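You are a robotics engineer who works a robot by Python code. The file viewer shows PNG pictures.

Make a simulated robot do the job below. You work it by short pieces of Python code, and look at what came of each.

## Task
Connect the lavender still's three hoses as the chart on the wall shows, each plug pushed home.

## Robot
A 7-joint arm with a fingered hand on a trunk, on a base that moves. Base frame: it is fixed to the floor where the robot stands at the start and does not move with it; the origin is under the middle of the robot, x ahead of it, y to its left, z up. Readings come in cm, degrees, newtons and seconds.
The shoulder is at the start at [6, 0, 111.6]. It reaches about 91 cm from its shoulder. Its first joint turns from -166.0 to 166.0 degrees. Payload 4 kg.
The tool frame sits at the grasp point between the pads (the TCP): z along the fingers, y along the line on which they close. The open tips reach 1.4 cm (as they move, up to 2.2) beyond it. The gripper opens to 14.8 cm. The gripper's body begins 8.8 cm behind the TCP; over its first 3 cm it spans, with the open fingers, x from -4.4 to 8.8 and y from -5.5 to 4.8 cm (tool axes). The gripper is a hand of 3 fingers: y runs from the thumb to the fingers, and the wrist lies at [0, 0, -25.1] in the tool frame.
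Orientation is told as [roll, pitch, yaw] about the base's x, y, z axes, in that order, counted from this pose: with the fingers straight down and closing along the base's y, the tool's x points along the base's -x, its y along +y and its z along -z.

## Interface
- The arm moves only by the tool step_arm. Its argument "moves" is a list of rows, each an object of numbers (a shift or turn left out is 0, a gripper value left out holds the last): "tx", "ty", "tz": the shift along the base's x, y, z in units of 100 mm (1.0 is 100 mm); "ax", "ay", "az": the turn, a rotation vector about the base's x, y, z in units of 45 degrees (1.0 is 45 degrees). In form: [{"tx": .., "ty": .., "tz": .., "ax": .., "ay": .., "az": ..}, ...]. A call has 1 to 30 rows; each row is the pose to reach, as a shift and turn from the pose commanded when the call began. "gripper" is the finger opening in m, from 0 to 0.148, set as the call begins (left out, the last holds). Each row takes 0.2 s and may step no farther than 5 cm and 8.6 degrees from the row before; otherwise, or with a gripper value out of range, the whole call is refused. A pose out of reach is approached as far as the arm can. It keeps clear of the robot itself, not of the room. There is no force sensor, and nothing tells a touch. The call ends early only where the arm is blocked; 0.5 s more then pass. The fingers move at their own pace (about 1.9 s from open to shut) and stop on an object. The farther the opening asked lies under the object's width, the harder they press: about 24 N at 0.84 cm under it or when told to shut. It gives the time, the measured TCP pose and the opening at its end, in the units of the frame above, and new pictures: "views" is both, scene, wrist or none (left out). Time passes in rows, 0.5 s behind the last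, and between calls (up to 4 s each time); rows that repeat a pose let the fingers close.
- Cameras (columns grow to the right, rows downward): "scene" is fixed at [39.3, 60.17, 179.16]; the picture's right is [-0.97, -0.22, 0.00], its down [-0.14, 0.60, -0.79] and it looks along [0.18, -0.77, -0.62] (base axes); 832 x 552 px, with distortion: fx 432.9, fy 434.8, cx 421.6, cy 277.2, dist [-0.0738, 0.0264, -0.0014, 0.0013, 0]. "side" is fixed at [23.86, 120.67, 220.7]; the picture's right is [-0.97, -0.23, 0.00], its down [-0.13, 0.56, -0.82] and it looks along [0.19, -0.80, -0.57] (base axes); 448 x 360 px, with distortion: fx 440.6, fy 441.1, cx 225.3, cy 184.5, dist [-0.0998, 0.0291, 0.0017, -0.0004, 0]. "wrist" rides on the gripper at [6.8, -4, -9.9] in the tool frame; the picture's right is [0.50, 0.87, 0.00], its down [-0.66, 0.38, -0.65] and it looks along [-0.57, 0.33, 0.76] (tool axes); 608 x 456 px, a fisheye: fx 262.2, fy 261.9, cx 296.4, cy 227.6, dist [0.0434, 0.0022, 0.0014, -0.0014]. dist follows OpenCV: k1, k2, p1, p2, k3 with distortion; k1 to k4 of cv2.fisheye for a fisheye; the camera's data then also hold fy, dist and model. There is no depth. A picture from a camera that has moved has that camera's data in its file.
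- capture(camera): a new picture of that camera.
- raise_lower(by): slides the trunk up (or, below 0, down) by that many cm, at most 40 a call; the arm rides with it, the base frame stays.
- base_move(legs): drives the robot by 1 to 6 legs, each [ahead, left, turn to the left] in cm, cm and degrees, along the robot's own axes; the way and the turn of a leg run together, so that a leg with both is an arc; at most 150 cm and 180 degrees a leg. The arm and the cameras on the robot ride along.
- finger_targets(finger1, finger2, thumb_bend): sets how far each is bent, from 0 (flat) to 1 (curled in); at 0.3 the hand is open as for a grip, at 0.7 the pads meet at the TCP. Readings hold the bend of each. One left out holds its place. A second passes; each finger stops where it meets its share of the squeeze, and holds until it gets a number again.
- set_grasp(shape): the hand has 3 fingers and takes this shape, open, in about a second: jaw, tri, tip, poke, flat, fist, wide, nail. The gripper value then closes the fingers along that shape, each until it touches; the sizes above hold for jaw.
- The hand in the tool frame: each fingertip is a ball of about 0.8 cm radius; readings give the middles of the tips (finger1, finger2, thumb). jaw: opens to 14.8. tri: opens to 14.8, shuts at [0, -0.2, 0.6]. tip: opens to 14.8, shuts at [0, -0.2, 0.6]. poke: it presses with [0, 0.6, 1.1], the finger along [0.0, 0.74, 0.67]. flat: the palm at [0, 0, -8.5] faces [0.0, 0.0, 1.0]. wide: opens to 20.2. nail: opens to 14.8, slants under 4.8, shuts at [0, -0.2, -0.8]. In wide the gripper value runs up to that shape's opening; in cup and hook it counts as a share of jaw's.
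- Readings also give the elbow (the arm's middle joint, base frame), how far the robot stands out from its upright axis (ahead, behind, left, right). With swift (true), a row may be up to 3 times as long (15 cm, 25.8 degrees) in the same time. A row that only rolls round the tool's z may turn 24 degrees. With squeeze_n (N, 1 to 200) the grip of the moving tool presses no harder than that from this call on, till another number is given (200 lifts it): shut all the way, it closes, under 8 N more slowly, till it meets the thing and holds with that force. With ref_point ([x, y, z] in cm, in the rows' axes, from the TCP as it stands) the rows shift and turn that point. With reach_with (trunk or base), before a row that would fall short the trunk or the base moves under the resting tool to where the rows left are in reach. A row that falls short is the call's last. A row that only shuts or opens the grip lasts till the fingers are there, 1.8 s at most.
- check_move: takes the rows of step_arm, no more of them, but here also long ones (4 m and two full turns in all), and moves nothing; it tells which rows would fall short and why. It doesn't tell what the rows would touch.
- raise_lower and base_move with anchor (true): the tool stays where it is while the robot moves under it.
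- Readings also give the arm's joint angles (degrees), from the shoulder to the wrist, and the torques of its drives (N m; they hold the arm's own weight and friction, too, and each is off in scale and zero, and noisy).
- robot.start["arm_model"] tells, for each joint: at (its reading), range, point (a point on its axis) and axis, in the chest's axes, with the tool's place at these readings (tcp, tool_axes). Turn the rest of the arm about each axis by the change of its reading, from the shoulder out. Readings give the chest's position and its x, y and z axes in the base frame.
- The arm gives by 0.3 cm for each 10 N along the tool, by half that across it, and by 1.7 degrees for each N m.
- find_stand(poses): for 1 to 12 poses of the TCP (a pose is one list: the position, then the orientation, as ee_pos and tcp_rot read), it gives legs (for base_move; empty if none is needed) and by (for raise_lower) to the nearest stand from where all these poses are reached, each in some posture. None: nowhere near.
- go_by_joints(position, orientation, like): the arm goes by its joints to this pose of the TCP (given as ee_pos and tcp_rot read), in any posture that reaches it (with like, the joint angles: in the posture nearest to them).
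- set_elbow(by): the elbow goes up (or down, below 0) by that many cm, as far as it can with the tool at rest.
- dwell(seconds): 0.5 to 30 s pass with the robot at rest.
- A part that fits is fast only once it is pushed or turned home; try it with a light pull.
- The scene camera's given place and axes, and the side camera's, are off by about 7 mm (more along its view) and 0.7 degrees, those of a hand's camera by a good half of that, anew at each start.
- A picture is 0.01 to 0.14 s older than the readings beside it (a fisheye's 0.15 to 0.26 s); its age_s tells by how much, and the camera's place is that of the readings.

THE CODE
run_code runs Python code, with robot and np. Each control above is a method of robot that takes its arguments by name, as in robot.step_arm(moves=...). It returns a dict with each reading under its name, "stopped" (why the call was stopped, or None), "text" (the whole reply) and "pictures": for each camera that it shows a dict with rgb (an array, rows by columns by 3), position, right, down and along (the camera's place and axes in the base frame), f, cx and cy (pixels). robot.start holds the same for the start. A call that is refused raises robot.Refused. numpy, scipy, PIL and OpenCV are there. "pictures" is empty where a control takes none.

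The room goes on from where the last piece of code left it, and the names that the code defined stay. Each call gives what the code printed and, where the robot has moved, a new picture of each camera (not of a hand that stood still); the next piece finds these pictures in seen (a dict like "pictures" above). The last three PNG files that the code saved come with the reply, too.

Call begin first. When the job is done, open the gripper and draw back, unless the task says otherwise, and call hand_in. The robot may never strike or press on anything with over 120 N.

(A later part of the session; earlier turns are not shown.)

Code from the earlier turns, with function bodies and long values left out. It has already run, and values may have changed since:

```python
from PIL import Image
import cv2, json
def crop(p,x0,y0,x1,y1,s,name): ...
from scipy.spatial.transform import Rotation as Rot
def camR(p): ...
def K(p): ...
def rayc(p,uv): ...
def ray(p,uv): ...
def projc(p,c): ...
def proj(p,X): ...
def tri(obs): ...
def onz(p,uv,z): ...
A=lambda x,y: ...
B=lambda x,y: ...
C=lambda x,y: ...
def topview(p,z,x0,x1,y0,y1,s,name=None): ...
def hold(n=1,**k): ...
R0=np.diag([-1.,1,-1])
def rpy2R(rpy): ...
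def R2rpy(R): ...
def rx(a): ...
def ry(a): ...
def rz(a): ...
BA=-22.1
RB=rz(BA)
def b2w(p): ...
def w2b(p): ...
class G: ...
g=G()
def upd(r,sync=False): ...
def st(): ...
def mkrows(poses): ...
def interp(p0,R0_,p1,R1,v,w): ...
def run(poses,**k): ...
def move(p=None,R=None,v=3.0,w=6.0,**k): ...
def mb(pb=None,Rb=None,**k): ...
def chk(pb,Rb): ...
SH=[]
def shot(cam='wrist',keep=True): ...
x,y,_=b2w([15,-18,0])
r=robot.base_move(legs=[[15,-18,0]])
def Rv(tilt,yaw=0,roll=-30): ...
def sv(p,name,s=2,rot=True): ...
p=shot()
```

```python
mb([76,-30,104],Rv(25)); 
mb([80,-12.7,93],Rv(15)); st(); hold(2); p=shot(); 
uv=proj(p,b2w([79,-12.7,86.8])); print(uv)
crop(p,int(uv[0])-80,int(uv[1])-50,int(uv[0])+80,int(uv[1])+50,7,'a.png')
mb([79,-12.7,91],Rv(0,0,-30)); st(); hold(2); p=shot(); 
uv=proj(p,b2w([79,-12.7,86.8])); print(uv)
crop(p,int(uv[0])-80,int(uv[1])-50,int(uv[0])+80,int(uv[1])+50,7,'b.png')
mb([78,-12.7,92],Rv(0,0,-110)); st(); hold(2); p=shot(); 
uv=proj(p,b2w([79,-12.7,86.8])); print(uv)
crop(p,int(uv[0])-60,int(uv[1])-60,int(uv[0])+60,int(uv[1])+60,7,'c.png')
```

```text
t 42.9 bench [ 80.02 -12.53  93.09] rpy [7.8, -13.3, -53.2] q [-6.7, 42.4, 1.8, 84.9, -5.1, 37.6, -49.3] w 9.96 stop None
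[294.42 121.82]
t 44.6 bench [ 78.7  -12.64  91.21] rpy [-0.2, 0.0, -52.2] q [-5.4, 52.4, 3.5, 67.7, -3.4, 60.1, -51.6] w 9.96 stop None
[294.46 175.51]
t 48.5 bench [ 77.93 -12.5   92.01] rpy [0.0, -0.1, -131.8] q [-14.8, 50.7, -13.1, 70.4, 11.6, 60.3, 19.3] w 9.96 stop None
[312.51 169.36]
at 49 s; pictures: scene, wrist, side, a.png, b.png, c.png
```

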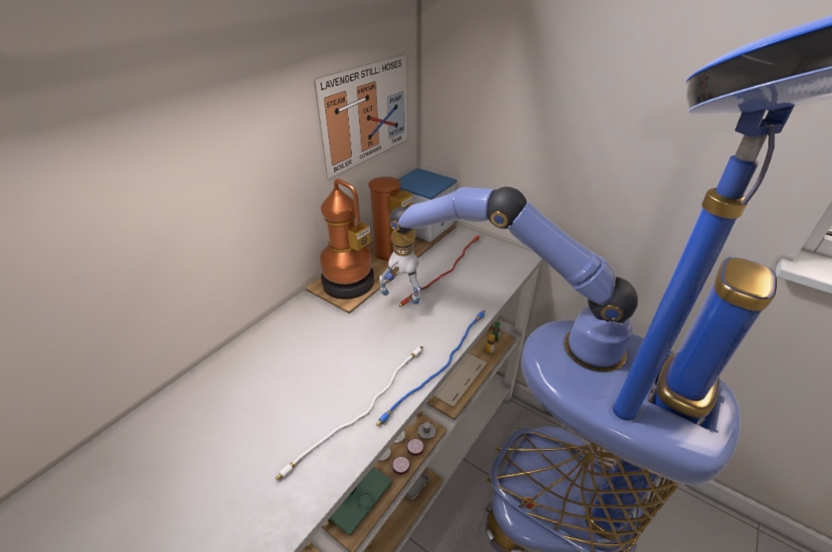

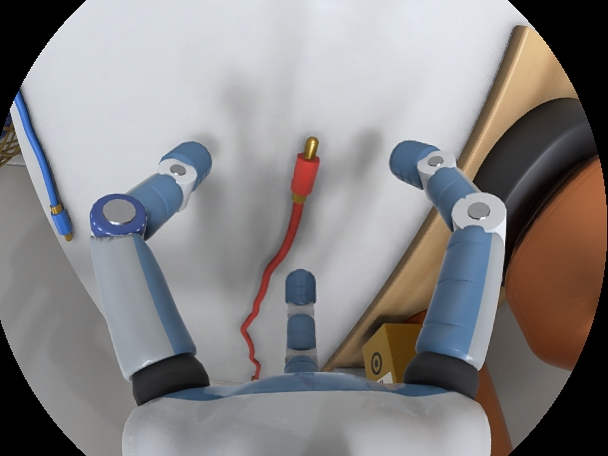

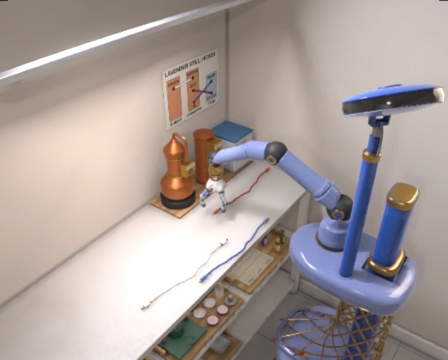

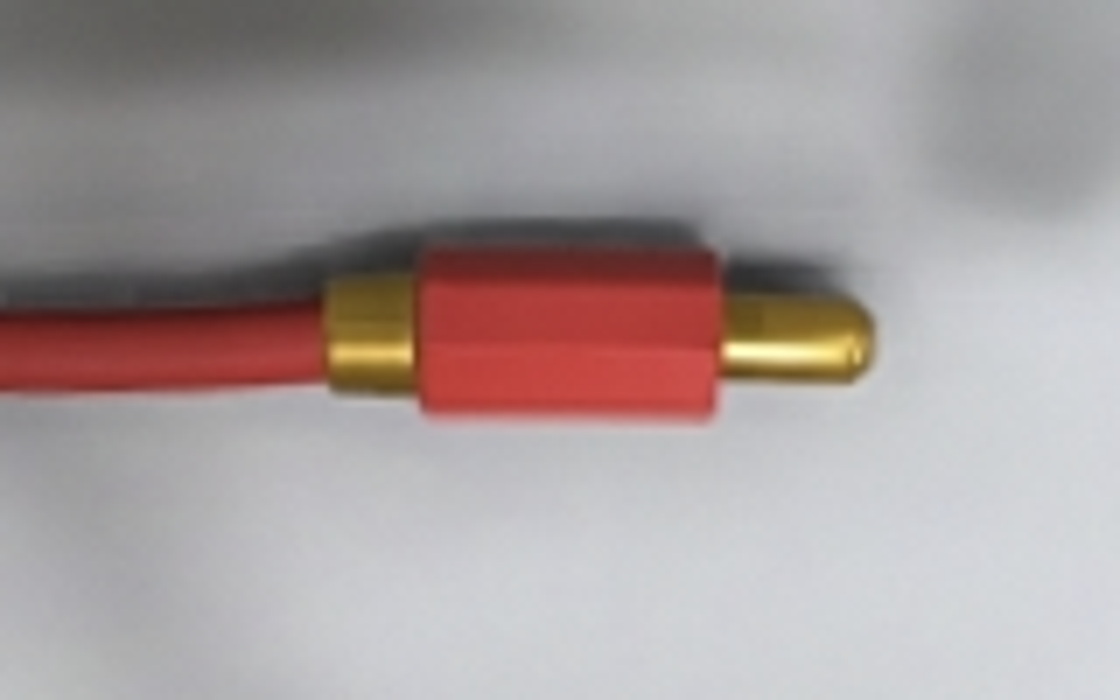

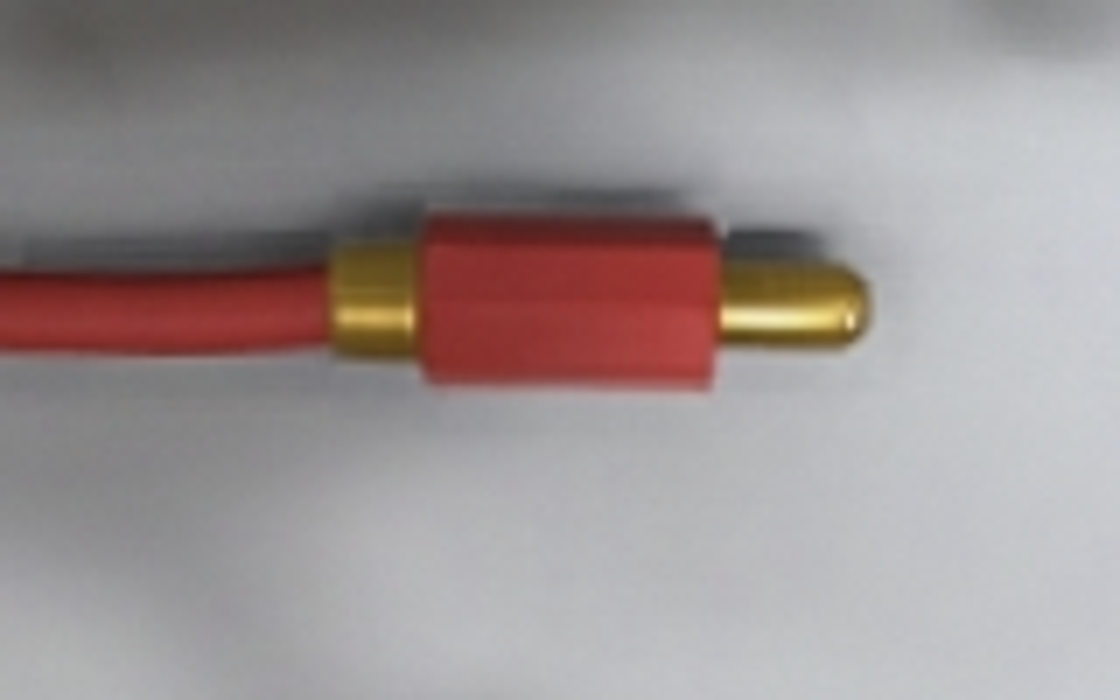

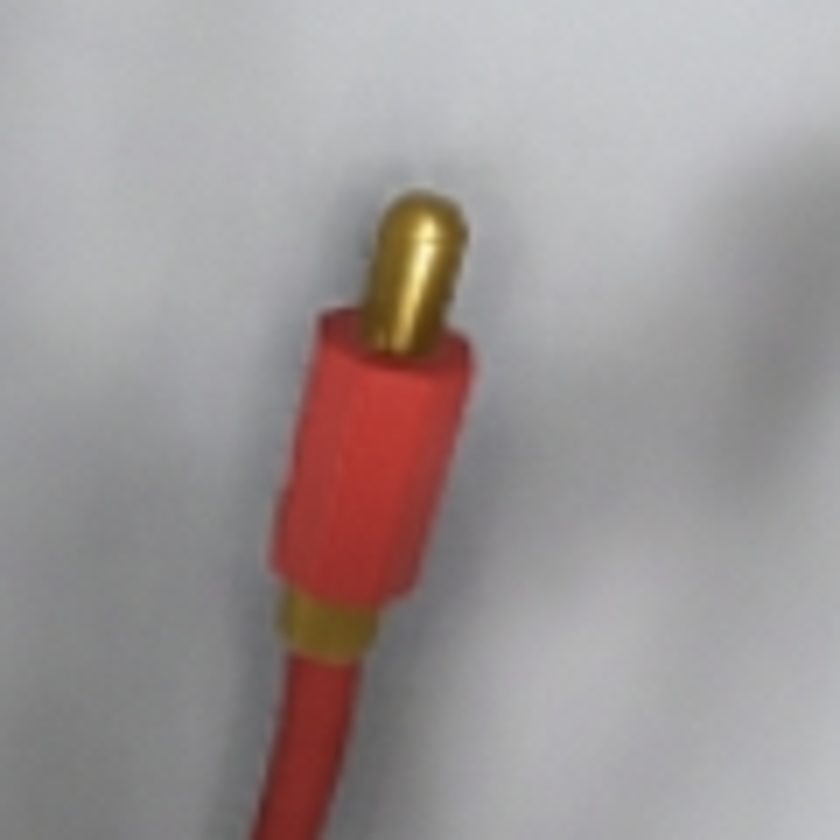

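```python
mb([76,-14,102],Rv(0,0,-110),gripper=0.02)
views=[([82,-14,106],Rv(45,0,-150)),([84,-22,100],Rv(45,0,-150)),([84,-30,94],Rv(45,0,-150)),([84,-30,105],Rv(60,0,-150)),([84,-42,97],Rv(50,0,-150)),([84,-50,94],Rv(45,0,-150)),
([83,-48,101],Rv(60,-10,-120)),([82,-40,102],Rv(50,0,-90)),([82,-25,106],Rv(50,0,-60)),([80,-20,108],Rv(40,10,-30)),([80,-38,102],Rv(35,0,-20))]
ims=[]
for pb,Rb in views:
    ok=mb(pb,Rb); hold(2); p=shot(); st(); ims.append(p['rgb'])
    if not ok: break
def sheet(ims,name,nc=3,s=1.0):
    h,w=ims[0].shape[:2]; nr=(len(ims)+nc-1)//nc
    o=np.zeros((nr*h,nc*w,3),np.uint8)
    for i,im in enumerate(ims): o[i//nc*h:(i//nc+1)*h,i%nc*w:(i%nc+1)*w]=im
    Image.fromarray(o).resize((int(nc*w*s),int(nr*h*s)),Image.BICUBIC).save(name)
sheet(ims,'a.png',3,0.8)
```

```text
t 53.1 bench [ 81.91 -13.86 106.04] rpy [26.3, 37.8, -163.0] q [-23.7, 24.2, -20.1, 105.5, 23.8, 7.4, 45.1] w 1.85 stop None
t 55.0 bench [ 83.95 -21.94 100.04] rpy [26.4, 37.7, -162.9] q [8.3, 31.9, 7.1, 103.9, 22.6, -0.4, 32.3] w 1.85 stop None
t 56.7 bench [ 83.87 -29.79  94.33] rpy [26.4, 37.7, -162.9] q [29.4, 41.9, 22.6, 102.4, 13.4, -5.4, 26.8] w 1.85 stop None
t 58.4 bench [ 84.17 -29.94 105.06] rpy [40.7, 48.2, -153.4] q [44.7, 34.3, 39.7, 109.9, 6.3, -15.7, 30.1] w 1.85 stop None
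t 60.3 bench [ 84.01 -41.74  97.23] rpy [30.6, 41.6, -160.3] q [53.0, 48.3, 38.5, 95.0, -2.6, 0.4, 25.3] w 1.85 stop None
t 61.9 bench [ 83.87 -49.99  94.21] rpy [26.7, 37.9, -162.6] q [56.0, 56.9, 37.9, 80.3, -5.4, 13.3, 20.4] w 1.85 stop None
t 64.0 bench [ 83.29 -47.84 101.12] rpy [56.4, 25.7, -138.2] q [57.2, 45.5, 37.3, 99.2, -13.7, -13.1, 11.3] w 1.85 stop None
t 66.4 bench [ 82.06 -39.98 102.12] rpy [50.2, 0.0, -112.0] q [56.7, 40.5, 43.0, 100.9, -30.8, 2.2, -3.3] w 1.85 stop None
t 68.7 bench [ 81.9  -25.07 105.96] rpy [46.0, -22.2, -91.8] q [20.4, 23.6, 16.0, 109.7, -31.0, -2.4, -8.0] w 1.85 stop None
t 71.2 bench [ 79.85 -19.9  108.03] rpy [22.8, -34.0, -49.2] q [45.9, 29.0, 54.5, 104.2, -40.9, 21.5, -41.0] w 1.85 stop None
t 73.7 bench [ 79.8  -37.87 102.17] rpy [13.6, -32.5, -46.0] q [58.2, 42.2, 53.2, 94.6, -42.8, 27.7, -61.3] w 1.85 stop None
at 74 s; pictures: scene, wrist, side, a.png
```

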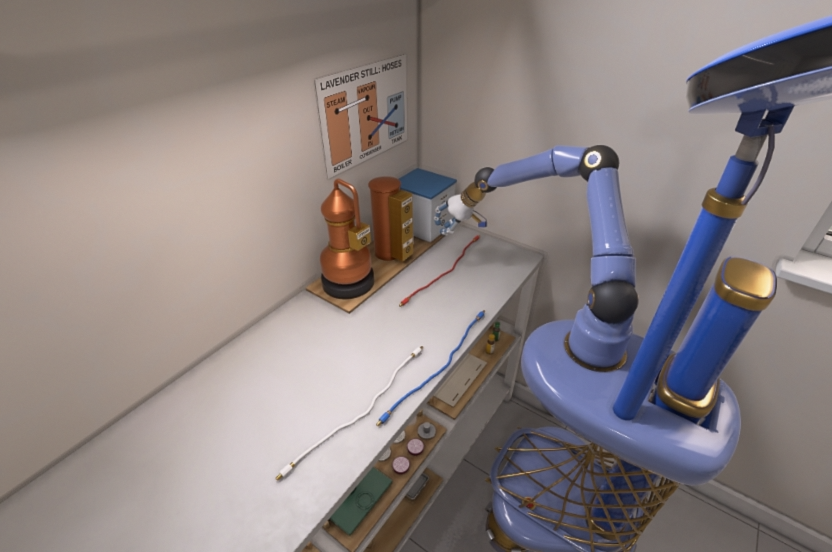

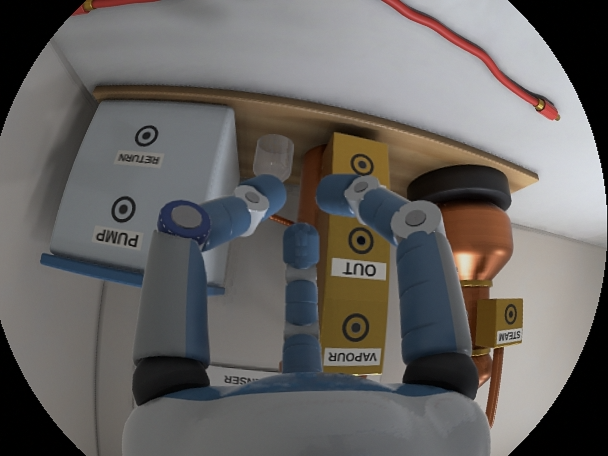

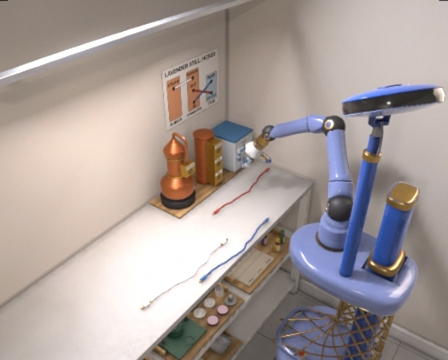

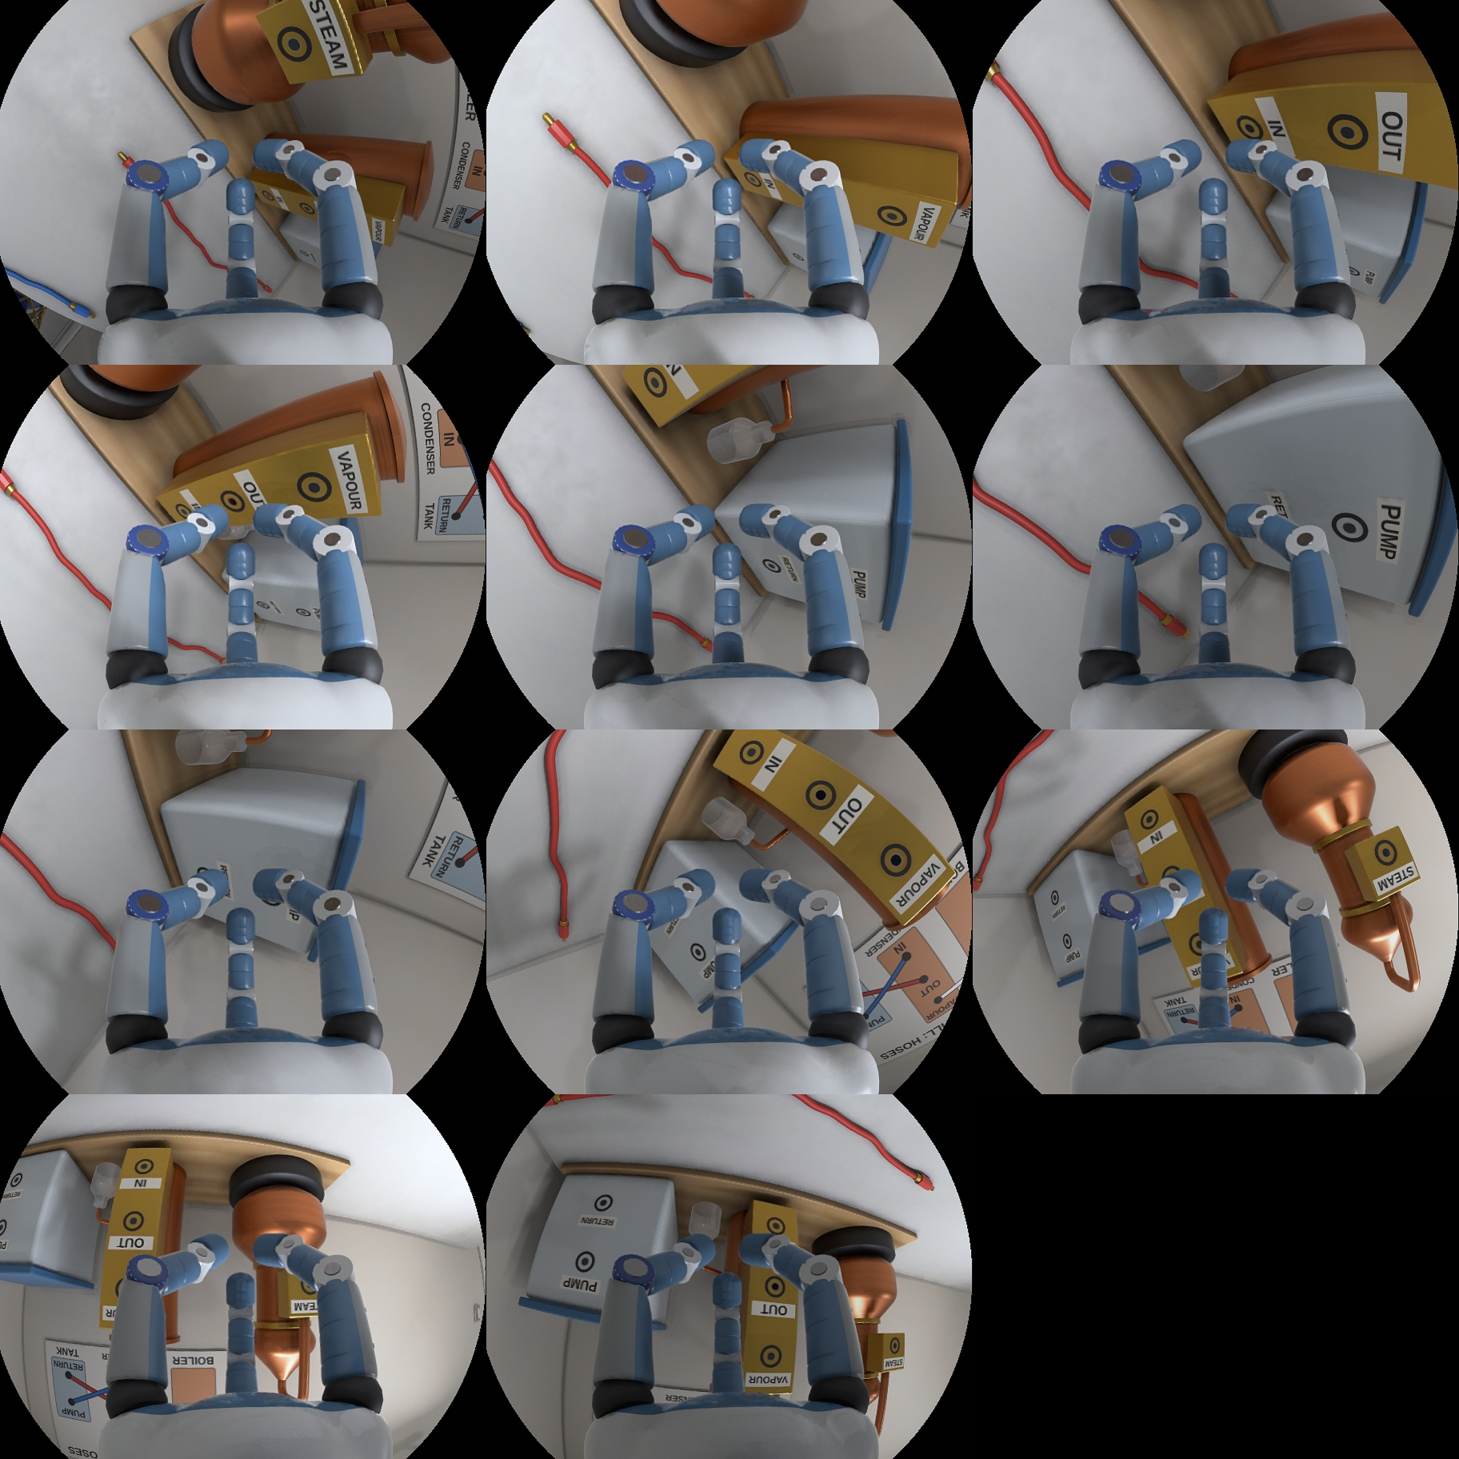

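```python
from scipy.optimize import least_squares
_shot=shot
def shot(cam='wrist',keep=True):
    p=_shot(cam,keep); p['cp']=g.cp.copy(); p['cR']=g.cR.copy(); p['q']=g.r['joint angles']; return p
print(len(SH), g.r['elbow'], w2b(g.r['elbow']))
# check the mount implied by each picture
for p in SH[:18:3]:
    print(p['tR'].T@(p['position']-p['tp']), (p['tR'].T@camR(p)).ravel())
print(tri([(SH[1],(709/2,604/2)),(SH[0],(237,340))]), w2b(tri([(SH[1],(709/2,604/2)),(SH[0],(237,340))])[0]))
SK={'steam':None,'vap':w2b([72.69,-62.42,108.15]),'out':w2b([72.8,-62.56,99.95]),'in':w2b([72.59,-62.28,92.38]),'pump':w2b([64.08,-83.53,99.96]),'ret':w2b([64.09,-83.39,92.])}
SK['steam']=w2b(tri([(SH[1],(709/2,604/2)),(SH[2],(500,344.5)),(SH[0],(237,340))])[0])
print(SK)
def patch(p,c,half=2.6,s=20):
    a=np.arange(-half,half+1e-6,1/s)
    V,Z=np.meshgrid(c[1]-a,c[2]-a)
    P=b2w(np.c_[np.full(V.size,c[0]),V.ravel(),Z.ravel()])
    uv=proj(p,P).reshape(V.shape+(2,)).astype(np.float32)
    return cv2.remap(p['rgb'],uv[...,0],uv[...,1],cv2.INTER_CUBIC)
ims=[]
for k,c in SK.items():
    for p in SH: ims.append(patch(p,c))
sheet(ims,'a.png',len(SH),0.9)
```

```text
18 [18.35, -48.85, 135.23] [ 35.38 -38.36 135.23]
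[  6.79  -3.86 -10.11] [ 0.5  -0.66 -0.57  0.87  0.38  0.33 -0.   -0.65  0.76]
[  6.76  -3.78 -10.03] [ 0.5  -0.66 -0.57  0.87  0.38  0.33 -0.   -0.65  0.76]
[  6.76  -3.91 -10.13] [ 0.5  -0.66 -0.57  0.87  0.38  0.33  0.   -0.65  0.76]
[  6.84  -3.99 -10.01] [ 0.5  -0.65 -0.57  0.87  0.38  0.33  0.   -0.65  0.76]
[ 6.94 -3.89 -9.94] [ 0.5  -0.66 -0.57  0.87  0.38  0.33 -0.   -0.66  0.76]
[ 6.85 -3.78 -9.95] [ 0.5  -0.66 -0.57  0.87  0.38  0.33  0.   -0.65  0.76]
(array([ 80.2 , -42.1 , 107.67]), [array([1.7, 0.2]), array([-1.1, -0.4])]) [ 90.14  -8.83 107.67]
{'steam': array([ 90.88,  -8.67, 107.45]), 'vap': array([ 90.83, -30.49, 108.15]), 'out': array([ 90.99, -30.57,  99.95]), 'in': array([ 90.69, -30.39,  92.38]), 'pump': array([ 90.8 , -53.28,  99.96]), 'ret': array([ 90.75, -53.15,  92.  ])}
at 74 s; pictures: a.png
```

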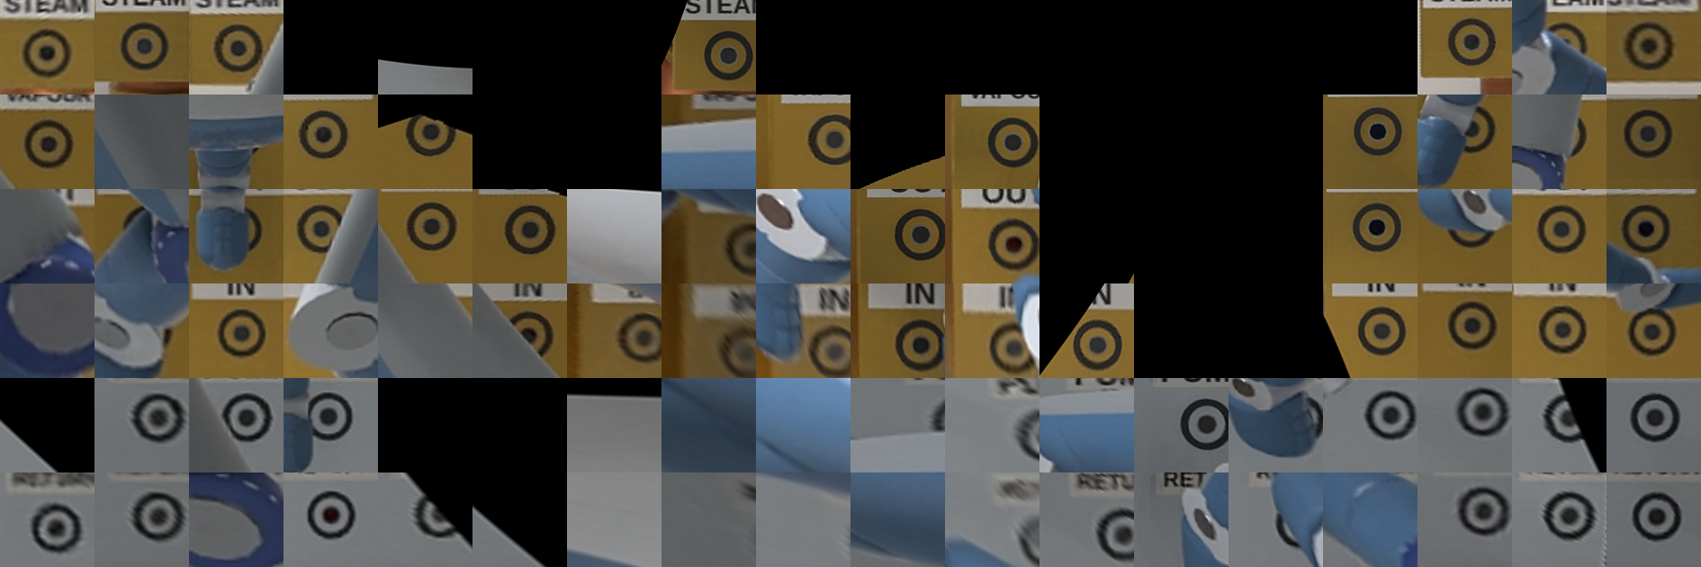

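```python
def ringT(s=20,sc_=1.0):
    a=np.arange(-1.6,1.6+1e-6,1/s); V,Z=np.meshgrid(a,a); r=np.hypot(V,Z)/sc_
    T=np.ones_like(r); T[(r>1.0)&(r<1.35)]=0; T[r<0.48]=0
    return cv2.GaussianBlur(T.astype(np.float32),(0,0),1.5)
def detect(p,c,half=3.6,s=20):
    im=patch(p,c,half,s).astype(np.float32); gr=im[...,0]+im[...,1]
    best=None
    for sc_ in [0.9,0.95,1,1.05]:
        m=cv2.matchTemplate(gr,ringT(s,sc_),cv2.TM_CCOEFF_NORMED)
        i,j=np.unravel_index(m.argmax(),m.shape)
        if best is None or m[i,j]>best[0]: best=(m[i,j],m,i,j,sc_)
    q,m,i,j,sc_=best
    if not(0<i<m.shape[0]-1 and 0<j<m.shape[1]-1): return 0,None,sc_
    di=.5*(m[i-1,j]-m[i+1,j])/(m[i-1,j]-2*m[i,j]+m[i+1,j]+1e-12); dj=.5*(m[i,j-1]-m[i,j+1])/(m[i,j-1]-2*m[i,j]+m[i,j+1]+1e-12)
    a=lambda t:-half+1.6+t/s
    P=np.array([c[0],c[1]-a(j+dj),c[2]-a(i+di)])
    return q,proj(p,b2w(P)),sc_
OBS=[]
for n,p in enumerate(SH):
    for k,c in SK.items():
        q,uv,s_=detect(p,c)
        if q>0.8: OBS.append((n,k,uv,q,s_))
print(len(OBS)); print([(o[0],o[1],round(float(o[3]),2),o[4]) for o in OBS])
MR=np.mean([p['tR'].T@camR(p) for p in SH],0); U_,_,Vt=np.linalg.svd(MR); MR=U_@Vt
MP=np.mean([p['tR'].T@(p['position']-p['tp']) for p in SH],0); print(MP,MR)
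keys=list(SK)
def fit(mode,OBS):
    def res(x):
        dR=Rot.from_rotvec(x[3:6],degrees=True).as_matrix(); out=[]
        for n,k,uv,q,_ in OBS:
            p=SH[n]
            if mode=='pic': Rc=camR(p); pc=p['position']
            else: Rc=p['tR']@MR; pc=p['tp']+p['tR']@MP
            pc=pc+Rc@x[:3]; Rc=Rc@dR
            X=b2w(x[6+3*keys.index(k):9+3*keys.index(k)])
            c=(X-pc)@Rc
            out+=list((projc(p,c)[0]-uv)*np.linalg.norm(c)/262/0.08)
        return np.r_[out,x[:3]/0.4,x[3:6]/0.4]
    x0=np.r_[np.zeros(6),np.concatenate([SK[k] for k in keys])]
    s=least_squares(res,x0,loss='soft_l1')
    e=s.fun[:-6].reshape(-1,2)*0.08
    print(mode,'rms cm',np.sqrt((e**2).mean()),s.x[:6]); print(dict(zip(keys,s.x[6:].reshape(-1,3))))
    print('sd',np.sqrt(np.diag(np.linalg.inv(s.jac.T@s.jac))))
    return s.x,e
x1,e1=fit('pic',OBS); x2,e2=fit('read',OBS)
for o,e,f in zip(OBS,e1,e2): print(o[0],o[1],e,f)
```

```text
39
[(0, 'steam', 0.98, 0.95), (0, 'vap', 0.97, 1), (0, 'ret', 0.96, 1), (1, 'steam', 0.98, 0.95), (1, 'pump', 0.96, 1), (1, 'ret', 0.95, 1), (2, 'steam', 0.95, 0.95), (2, 'in', 0.98, 0.95), (2, 'pump', 0.93, 1), (3, 'vap', 0.97, 1), (3, 'ret', 0.97, 1), (4, 'out', 0.98, 1), (5, 'out', 0.98, 1), (6, 'in', 0.95, 1), (7, 'steam', 0.96, 1), (8, 'vap', 0.96, 1.05), (8, 'in', 0.92, 1.05), (9, 'out', 0.96, 1.05), (9, 'in', 0.89, 1.05), (10, 'vap', 0.96, 1), (10, 'out', 0.97, 1.05), (12, 'pump', 0.96, 1.05), (14, 'vap', 0.95, 1), (14, 'out', 0.96, 1), (14, 'in', 0.96, 1), (14, 'pump', 0.98, 1), (15, 'steam', 0.98, 0.95), (15, 'in', 0.97, 0.95), (15, 'pump', 0.97, 1), (15, 'ret', 0.96, 1), (16, 'out', 0.97, 1), (16, 'in', 0.99, 0.95), (16, 'ret', 0.96, 1), (17, 'steam', 0.98, 0.95), (17, 'vap', 0.97, 1), (17, 'out', 0.95, 1), (17, 'in', 0.9, 0.95), (17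, 'pump', 0.98, 1), (17, 'ret', 0.98, 1)]
[  6.84  -3.89 -10.02] [[ 0.5  -0.66 -0.57]
 [ 0.87  0.38  0.33]
 [-0.   -0.65  0.76]]
pic rms cm 0.04912295268092658 [-0.24 -0.   -0.53  0.24  0.    0.19]
{'steam': array([ 90.12,  -9.21, 107.62]), 'vap': array([ 89.8 , -30.72, 108.6 ]), 'out': array([ 89.84, -30.74, 100.6 ]), 'in': array([ 89.84, -30.76,  92.57]), 'pump': array([ 89.56, -53.32, 100.6 ]), 'ret': array([ 89.49, -53.14,  92.65])}
sd [0.05 0.06 0.06 0.13 0.1  0.07 0.1  0.06 0.08 0.08 0.05 0.07 0.08 0.05 0.07 0.07 0.05 0.08 0.2  0.22 0.08 0.11 0.09 0.08]
read rms cm 0.05757112011533015 [-0.25 -0.04 -0.51  0.25 -0.12  0.23]
{'steam': array([ 90.04,  -9.31, 107.54]), 'vap': array([ 89.75, -30.78, 108.5 ]), 'out': array([ 89.81, -30.77, 100.53]), 'in': array([ 89.85, -30.81,  92.49]), 'pump': array([ 89.34, -53.19, 100.55]), 'ret': array([ 89.44, -53.26,  92.54])}
sd [0.06 0.07 0.07 0.14 0.11 0.07 0.11 0.07 0.09 0.08 0.06 0.08 0.1  0.06 0.08 0.09 0.05 0.09 0.16 0.16 0.08 0.1  0.1  0.09]
0 steam [0.05 0.02] [0.05 0.02]
0 vap [-0.  0.] [ 0.03 -0.02]
0 ret [-0.03  0.04] [-0.   -0.02]
1 steam [-0.08 -0.04] [0.06 0.12]
1 pump [ 0.04 -0.05] [0.02 0.01]
1 ret [ 0.06 -0.02] [0.05 0.03]
2 steam [0.12 0.08] [ 0.03 -0.1 ]
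2 in [0.16 0.06] [ 0.03 -0.02]
2 pump [0.1  0.07] [0.06 0.02]
3 vap [-0.05  0.  ] [0.   0.03]
3 ret [ 0.   -0.04] [0.02 0.01]
4 out [-0.09 -0.07] [-0.11  0.04]
5 out [ 0.   -0.01] [ 0.05 -0.02]
6 in [-0.   -0.08] [-0.04  0.04]
7 steam [-0.01 -0.01] [0.01 0.11]
8 vap [-0.02  0.03] [-0.05 -0.04]
8 in [0.07 0.03] [ 0.11 -0.08]
9 out [-0.02 -0.01] [-0.11 -0.04]
9 in [0.04 0.01] [-0.04 -0.02]
10 vap [ 0.   -0.01] [0.12 0.09]
10 out [ 0.01 -0.01] [0.16 0.03]
12 pump [-0.02  0.02] [-0.03  0.03]
14 vap [ 0.03 -0.03] [ 0.05 -0.08]
14 out [ 0.05 -0.01] [ 0.06 -0.09]
14 in [ 0.04 -0.01] [ 0.02 -0.08]
14 pump [ 0.04 -0.01] [-0.02 -0.02]
15 steam [-0.07 -0.03] [-0.08 -0.04]
15 in [-0.14 -0.02] [-0.03  0.  ]
15 pump [-0.09  0.01] [-0.04 -0.  ]
15 ret [-0.06 -0.  ] [0. 0.]
16 out [0.04 0.05] [-0.   -0.06]
16 in [ 0.03 -0.03] [-0.03 -0.06]
16 ret [-0.05  0.01] [-0.01 -0.1 ]
17 steam [-0.03  0.01] [-0.04  0.06]
17 vap [0.   0.01] [-0.05  0.01]
17 out [-0.03  0.01] [-0.06  0.05]
17 in [-0.04 -0.02] [-0.1   0.04]
17 pump [-0.08  0.02] [-0.03  0.04]
17 ret [0.03 0.04] [-0.06  0.06]
at 74 s; pictures: none, as the robot has not moved
```

```python
xm=(x1+x2)/2
SKw={k:b2w(xm[6+3*i:9+3*i]) for i,k in enumerate(keys)}
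BA=-22.9; RB=rz(BA)
SK={k:w2b(v) for k,v in SKw.items()}; print(SK)
dRc=Rot.from_rotvec(xm[3:6],degrees=True).as_matrix(); dpc=xm[:3].copy()
CP=MP+MR@dpc; CR=MR@dRc   # camera in tool frame
print(CP)
def setcam(p,pos,R):
    q=dict(p); q['position']=np.array(pos); q['right'],q['down'],q['along']=R[:,0],R[:,1],R[:,2]; return q
def toolcam(p): return setcam(p,CP,CR)
def toolpose(p):
    # average of reading and picture pose
    R1=camR(p)@MR.T; U_,_,Vt=np.linalg.svd(R1+p['tR']); R=U_@Vt
    t=(p['tp']+p['position']-R@MP)/2
    return t,R
def bcam(p):
    t,R=toolpose(p); return setcam(p,w2b(t+R@CP),RB.T@R@CR)
def planeview(q,o,ex,ey,x0,x1,y0,y1,s,grid=1,lab=True):
    xs=np.arange(x0,x1,1/s); ys=np.arange(y0,y1,1/s); X,Y=np.meshgrid(xs,ys)
    P=np.array(o,float)+X.reshape(-1,1)*np.array(ex,float)+Y.reshape(-1,1)*np.array(ey,float)
    uv=proj(q,P).reshape(X.shape+(2,)).astype(np.float32)
    im=cv2.remap(q['rgb'],uv[...,0],uv[...,1],cv2.INTER_CUBIC)
    if grid:
        ov=im.copy()
        for x in np.arange(np.ceil(x0/grid)*grid,x1,grid):
            c=int(round((x-x0)*s)); cv2.line(ov,(c,0),(c,im.shape[0]),(0,255,0),1); cv2.putText(im,'%g'%x,(c+2,12),0,.4,(0,0,0)); cv2.putText(ov,'%g'%x,(c+2,12),0,.4,(0,0,0))
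        for y in np.arange(np.ceil(y0/grid)*grid,y1,grid):
            c=int(round((y-y0)*s)); cv2.line(ov,(0,c),(im.shape[1],c),(0,255,0),1); cv2.putText(im,'%g'%y,(0,c-2),0,.4,(0,0,0)); cv2.putText(ov,'%g'%y,(0,c-2),0,.4,(0,0,0))
        im=cv2.addWeighted(im,.7,ov,.3,0)
    return im
mb([70,-18,108],Rv(20,0,-30)); st()
FD={'f1':np.array([.866,.5,0]),'f2':np.array([-.866,.5,0]),'th':np.array([0,-1.,0])}
ims=[]
for sh in ['jaw','nail']:
    robot.set_grasp(shape=sh); upd(hold(3,gripper=0.016)); p=shot(); q=toolcam(p); print(p['tips'])
    for f,i in [('f1',0),('th',2)]:
        im=planeview(q,[0,0,0],FD[f],[0,0,1],-2,8,-10,3,45)
        t=np.array(p['tips'][i]); cv2.circle(im,(int((t@FD[f]+2)*45),int((t[2]+10)*45)),36,(255,0,0),1)
        ims.append(im)
sheet(ims,'a.png',4)
```

```text
{'steam': array([ 90.2 ,  -8.  , 107.58]), 'vap': array([ 90.2 , -29.49, 108.55]), 'out': array([ 90.25, -29.5 , 100.57]), 'in': array([ 90.27, -29.53,  92.53]), 'pump': array([ 90.18, -52.  , 100.57]), 'ret': array([ 90.2 , -51.95,  92.59])}
[  7.03  -4.27 -10.4 ]
t 76.3 bench [ 69.89 -17.78 108.21] rpy [10.4, -17.3, -54.3] q [49.2, 20.7, 61.4, 106.6, -29.1, 45.8, -35.5] w 1.85 stop None
[[1.31, 0.81, 0.48], [-1.4, 0.77, 0.51], [-0.1, -1.68, 0.49]]
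[[1.34, 0.79, -0.89], [-1.25, 0.65, -0.87], [-0.02, -1.63, -0.82]]
at 85 s; pictures: scene, wrist, side, a.png
```

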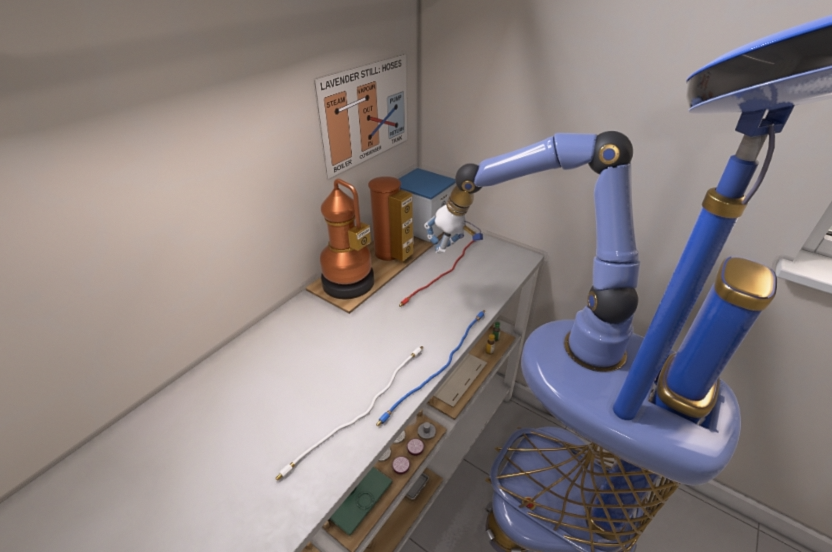

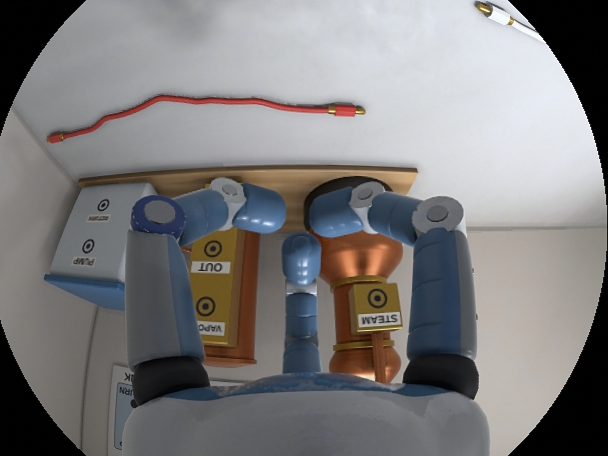

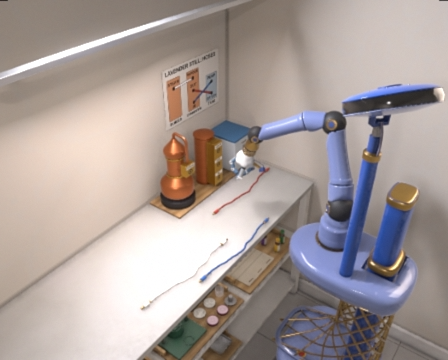

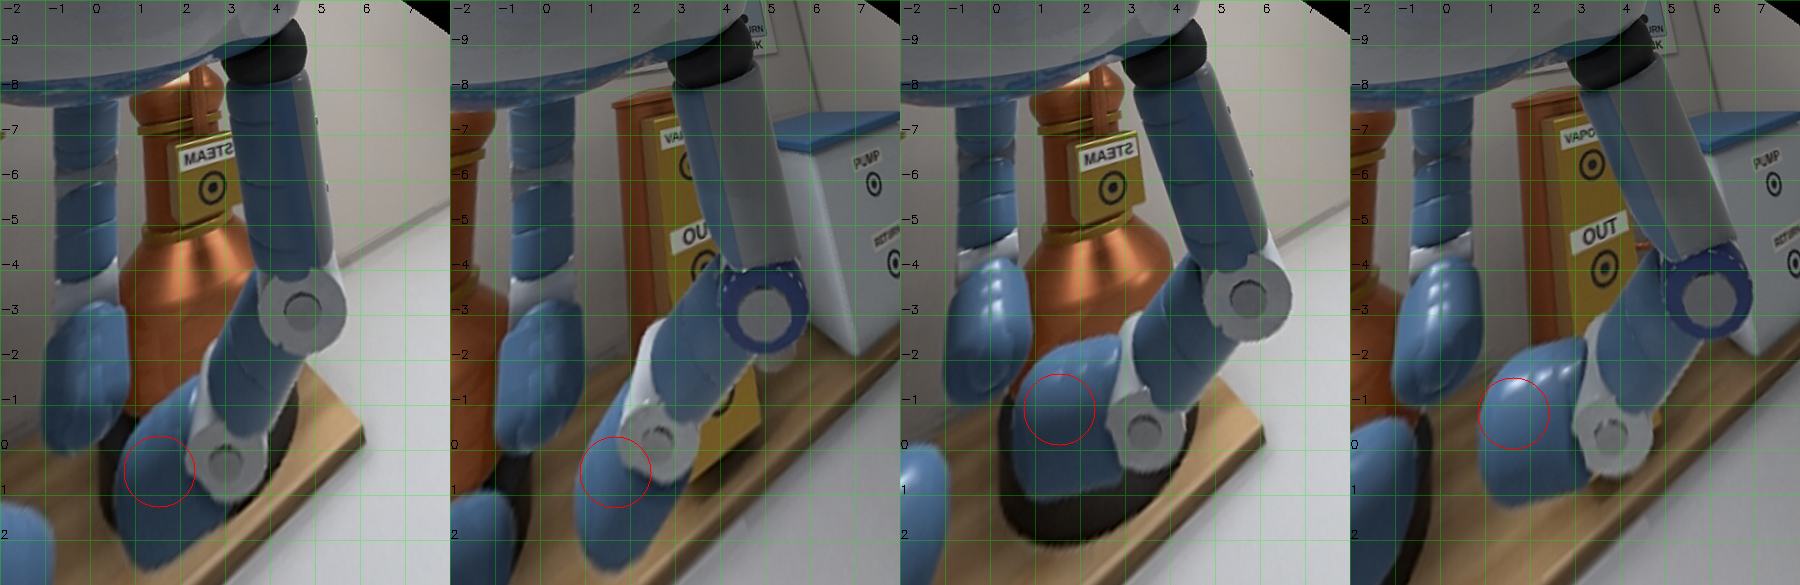

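```python
robot.set_grasp(shape='jaw'); upd(hold(3,gripper=0.03))
ims=[]
for b in [0.62,0.7,0.8,0.9,1.0]:
    r=upd(robot.finger_targets(finger1=b,finger2=0.6,thumb_bend=0.6)); hold(2); p=shot(); q=toolcam(p); print(b,g.r['bend'],p['tips'],g.r['gripper_width'])
    im=planeview(q,[0,0,0],FD['f1'],[0,0,1],-3,7,-10,3,36)
    t=np.array(p['tips'][0]); cv2.circle(im,(int((t@FD['f1']+3)*36),int((t[2]+10)*36)),29,(255,0,0),1)
    ims.append(im)
sheet(ims,'a.png',5)
r=upd(robot.finger_targets(finger1=0.5)); print(r['text'])
```

```text
0.62 [0.62, 0.6, 0.6] [[1.98, 1.06, 0.65], [-2.28, 1.29, 0.64], [0.02, -2.66, 0.58]] 2.78
0.7 [0.69, 0.6, 0.6] [[0.81, 0.39, 0.61], [-2.28, 1.29, 0.64], [0.02, -2.66, 0.58]] 1.69
0.8 [0.79, 0.6, 0.6] [[-0.58, -0.44, -0.68], [-2.28, 1.29, 0.64], [0.02, -2.66, 0.58]] 1.19
0.9 [0.9, 0.6, 0.61] [[-1.48, -0.87, -2.67], [-2.28, 1.29, 0.64], [0.01, -2.32, 0.38]] 2.25
1.0 [0.99, 0.6, 0.61] [[-1.8, -1.08, -4.41], [-2.28, 1.29, 0.64], [-0.08, -1.73, -0.13]] 3.2
time: 97.9
ee_pos: [57.47, -43.59, 108.2]
tcp_rot: [10.4, -17.1, -54.3]
gripper_width: 0.82
shape: fingers
bend: [0.75, 0.6, 0.61]
fingertips: [[0.41, 0.28, -0.82], [-2.28, 1.29, 0.64], [0.01, -1.95, -0.07]]
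joint angles: [49.2, 20.8, 61.4, 106.6, -29.0, 45.8, -35.6]
joint torques: [-0.15, -8.3, 2.56, -5.99, -0.12, -0.31, 0.03]
elbow: [18.92, -37.27, 142.75]
trunk travel left (down, up): [-55.1, 3.9]
robot x, y, heading: [6.56, -23.0, -23.3]
stands out: [60.2, 33.3, 34.0, 31.8]
chest position: [6.2, -22.87, 111.57]
chest axes: [[0.9196, -0.3928, -0.0001], [0.3928, 0.9196, 0.0], [0.0001, 0.0, 1.0]]
at 98 s; pictures: scene, wrist, side, a.png
```

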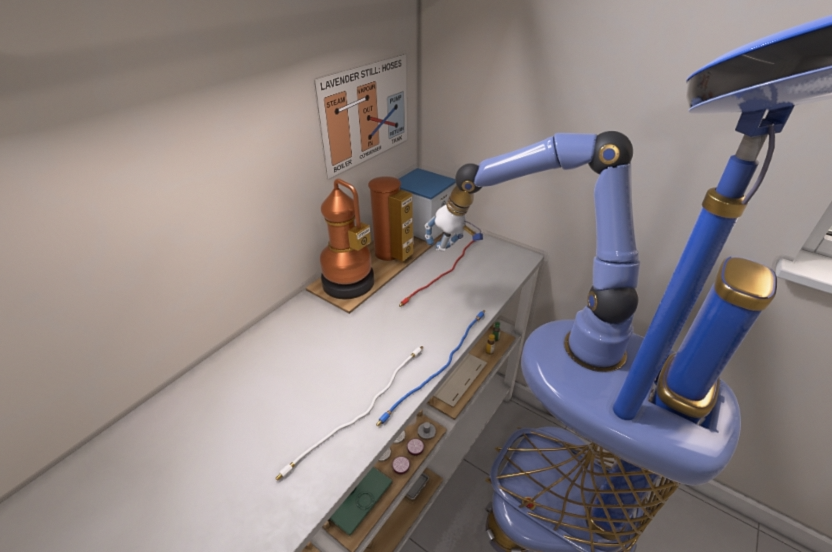

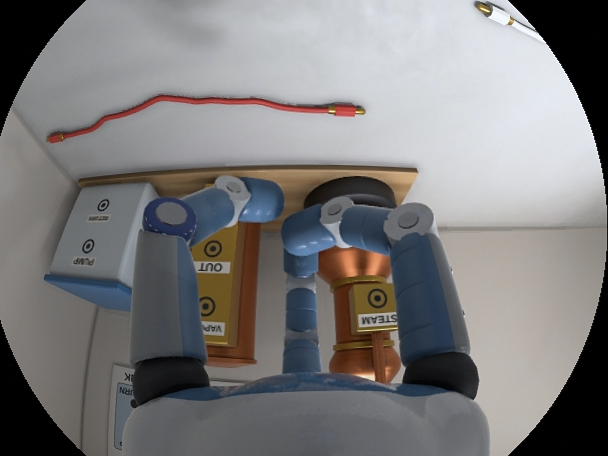

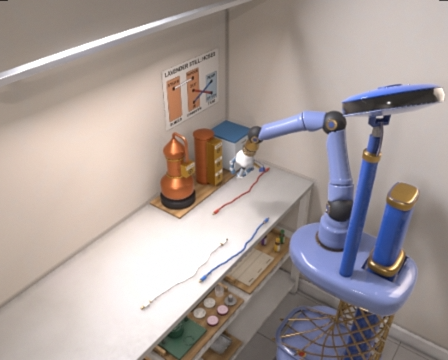

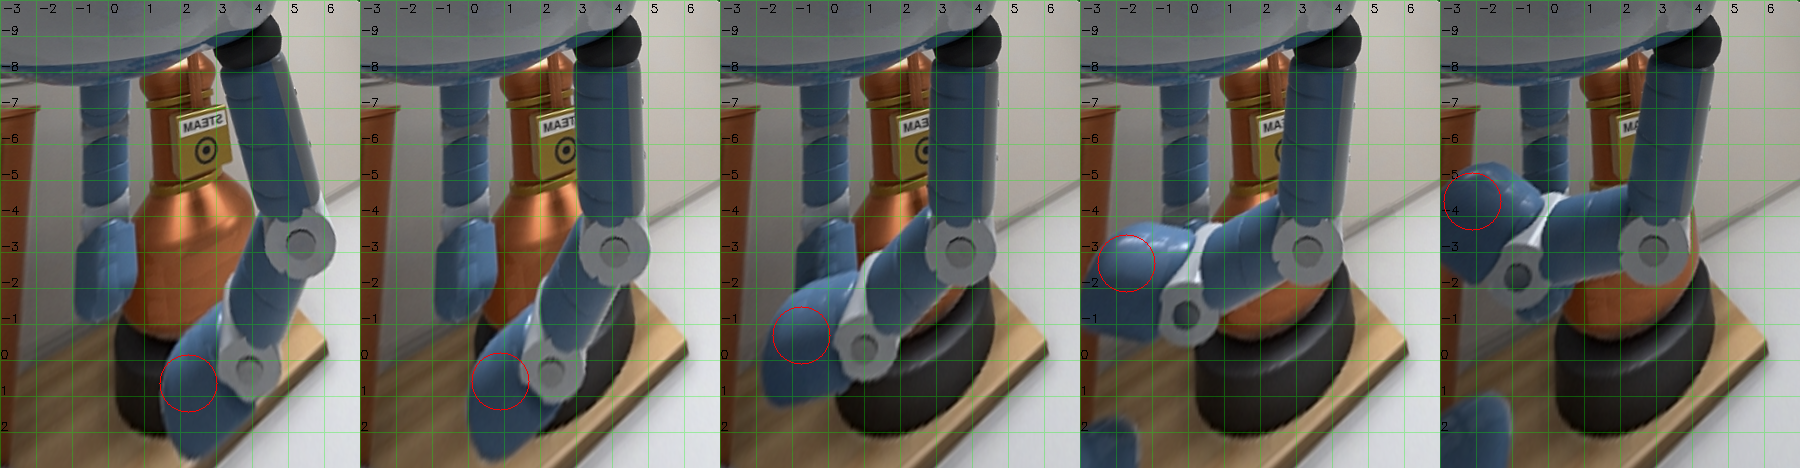

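```python
from scipy.optimize import minimize
from scipy.ndimage import map_coordinates, gaussian_filter
PL=dict(L=2.6,r=0.78,lp=1.4,rp=0.39,lf=0.8,rf=0.5)
def unit(v): v=np.array(v,float); return v/np.linalg.norm(v)
def axis(yaw,pit): 
    y,p_=np.radians(yaw),np.radians(pit); return np.array([np.cos(y)*np.cos(p_),np.sin(y)*np.cos(p_),np.sin(p_)])
def outline(cpos,o,a,D=None,parts='bpf'):
    D=D or PL
    v=unit(o-cpos); n=unit(np.cross(a,v)); m=np.cross(n,a)  # m: away from the camera
    if m@v<0: m=-m
    P=[];N=[];T=[]
    def add(p,nn,t): P.append(p);N.append(nn);T.append(t)
    fr=a@v<0   # front face visible
    for sg in (1,-1):
        if 'b' in parts:
            for s in np.linspace(-D['L']+.15,-.15,8): add(o+a*s+sg*n*D['r'],sg*n,'b')
        if 'p' in parts:
            s0=0.15+(0 if fr else 0.6*abs(a@v)/max(np.sqrt(1-(a@v)**2),.3))
            for s in np.linspace(min(s0,D['lp']-D['rp']-.05),D['lp']-D['rp'],5): add(o+a*s+sg*n*D['rp'],sg*n,'p')
        if 'f' in parts:
            s0=0.15+(0.5*abs(a@v)/max(np.sqrt(1-(a@v)**2),.3) if fr else 0)
            for s in np.linspace(-D['L']-D['lf']+.1,-D['L']-min(s0,.6),3): add(o+a*s+sg*n*D['rf'],sg*n,'f')
    if 'p' in parts:
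        c=o+a*(D['lp']-D['rp']); vv=unit(c-cpos); e=unit(a-vv*(a@vv))
        for t in np.radians(np.linspace(-70,70,9)): d=np.cos(t)*e+np.sin(t)*n; add(c+d*D['rp'],d,'p')
    e=unit(a-v*(a@v))
    if 'b' in parts:
        for t in np.radians(np.linspace(-65,65,7)):
            if fr:
                if abs(t)>0.6: add(o+D['r']*(np.cos(t)*m+np.sin(t)*n),e,'b')
                else: add(o+D['r']*(-np.cos(t)*m+np.sin(t)*n),e,'b')
            else: add(o+D['r']*(-np.cos(t)*m+np.sin(t)*n),e,'b')
            add(o-a*D['L']+D['r']*(-np.cos(t)*m+np.sin(t)*n),-e,'b') if (fr or abs(t)<0.6) else add(o-a*D['L']+D['r']*(np.cos(t)*m+np.sin(t)*n),-e,'b')
    if 'f' in parts:
        for t in np.radians(np.linspace(-40,40,3)):
            add(o-a*(D['L']+D['lf'])+D['rf']*(-np.cos(t)*m+np.sin(t)*n),-e,'f')
    return np.array(P),np.array(N),np.array(T)
def prep(q,sig):
    key='_s%g'%sig
    if key not in q: q[key]=[gaussian_filter(q['rgb'][...,i].astype(float),sig) for i in range(3)]
    return q[key]
def score(q,o,a,sig=0.7,D=None,parts='bpf',mask=None):
    P,N,T=outline(q['position'],o,a,D,parts); uv=proj(q,P); d=proj(q,P+N*0.05)-uv; d/=np.linalg.norm(d,axis=1)[:,None]
    ch=prep(q,sig); h=max(0.8,sig)
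    a_=uv+d*h;b_=uv-d*h
    df=np.array([map_coordinates(c,[a_[:,1],a_[:,0]],order=1)-map_coordinates(c,[b_[:,1],b_[:,0]],order=1) for c in ch])
    mean=df.mean(0); df=(df-mean)*1.5+mean*0.6
    s=np.linalg.norm(df,axis=0)**0.8
    if mask is not None: s=s*mask(P,T)
    return s.mean()
def drawplug(q,o,a,half=45,s=7,D=None,extra=None,ctr=None):
    c=proj(q,o-a*1 if ctr is None else ctr); x0,y0=int(c[0])-half,int(c[1])-half
    im=np.array(Image.fromarray(q['rgb']).crop((x0,y0,x0+2*half,y0+2*half)).resize((2*half*s,2*half*s),Image.BICUBIC))
    P,N,T=outline(q['position'],o,a,D)
    for u in proj(q,P): cv2.circle(im,(int((u[0]-x0+.5)*s),int((u[1]-y0+.5)*s)),2,(0,255,0),-1)
    if extra is not None:
        for u in proj(q,np.atleast_2d(extra)): cv2.circle(im,(int((u[0]-x0+.5)*s),int((u[1]-y0+.5)*s)),2,(255,0,255),-1)
    return im
Q=[bcam(SH[i]) for i in (4,5,6)]
# initial from hand labels (pin tip)
tips=[(214+870/7-.5,71+338/7-.5),(214+865/7-.5,125+305/7-.5),(252+420/7-.5,109+205/7-.5)]
X,e=tri(list(zip(Q,tips))); print(X,e)
def f(x,sig,D=None): return -sum(score(q,x[:3],axis(x[3]*10,0),sig,D) for q in Q)
x=np.r_[X-axis(90,0)*1.35,9.0]
for sig in (2,1.2,0.7): x=minimize(f,x,args=(sig,),method='Nelder-Mead',options=dict(initial_simplex=np.vstack([x,x+np.eye(4)*0.1]),xatol=.003,fatol=.003)).x
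print(x)
ks=list(PL)
def f2(y): return f(y[:4],0.7,dict(zip(ks,y[4:])))
y=np.r_[x,[PL[k] for k in ks]]
y=minimize(f2,y,method='Nelder-Mead',options=dict(initial_simplex=np.vstack([y,y+np.eye(10)*0.04]),xatol=.002,fatol=.002,maxiter=3000)).x; print(y)
sheet([drawplug(q,y[:3],axis(y[3]*10,0),D=dict(zip(ks,y[4:])),half=50,s=6) for q in Q],'a.png',3)
```

```text
[78.37 -9.13 86.84] [array([-0.4, -0.7]), array([0.4, 0.8]), array([-0.1, -0. ])]
[ 78.48 -10.49  86.74   8.99]
[ 78.47 -10.5   86.78   8.99   2.61   0.73   1.44   0.39   0.79   0.52]
at 98 s; pictures: a.png
```

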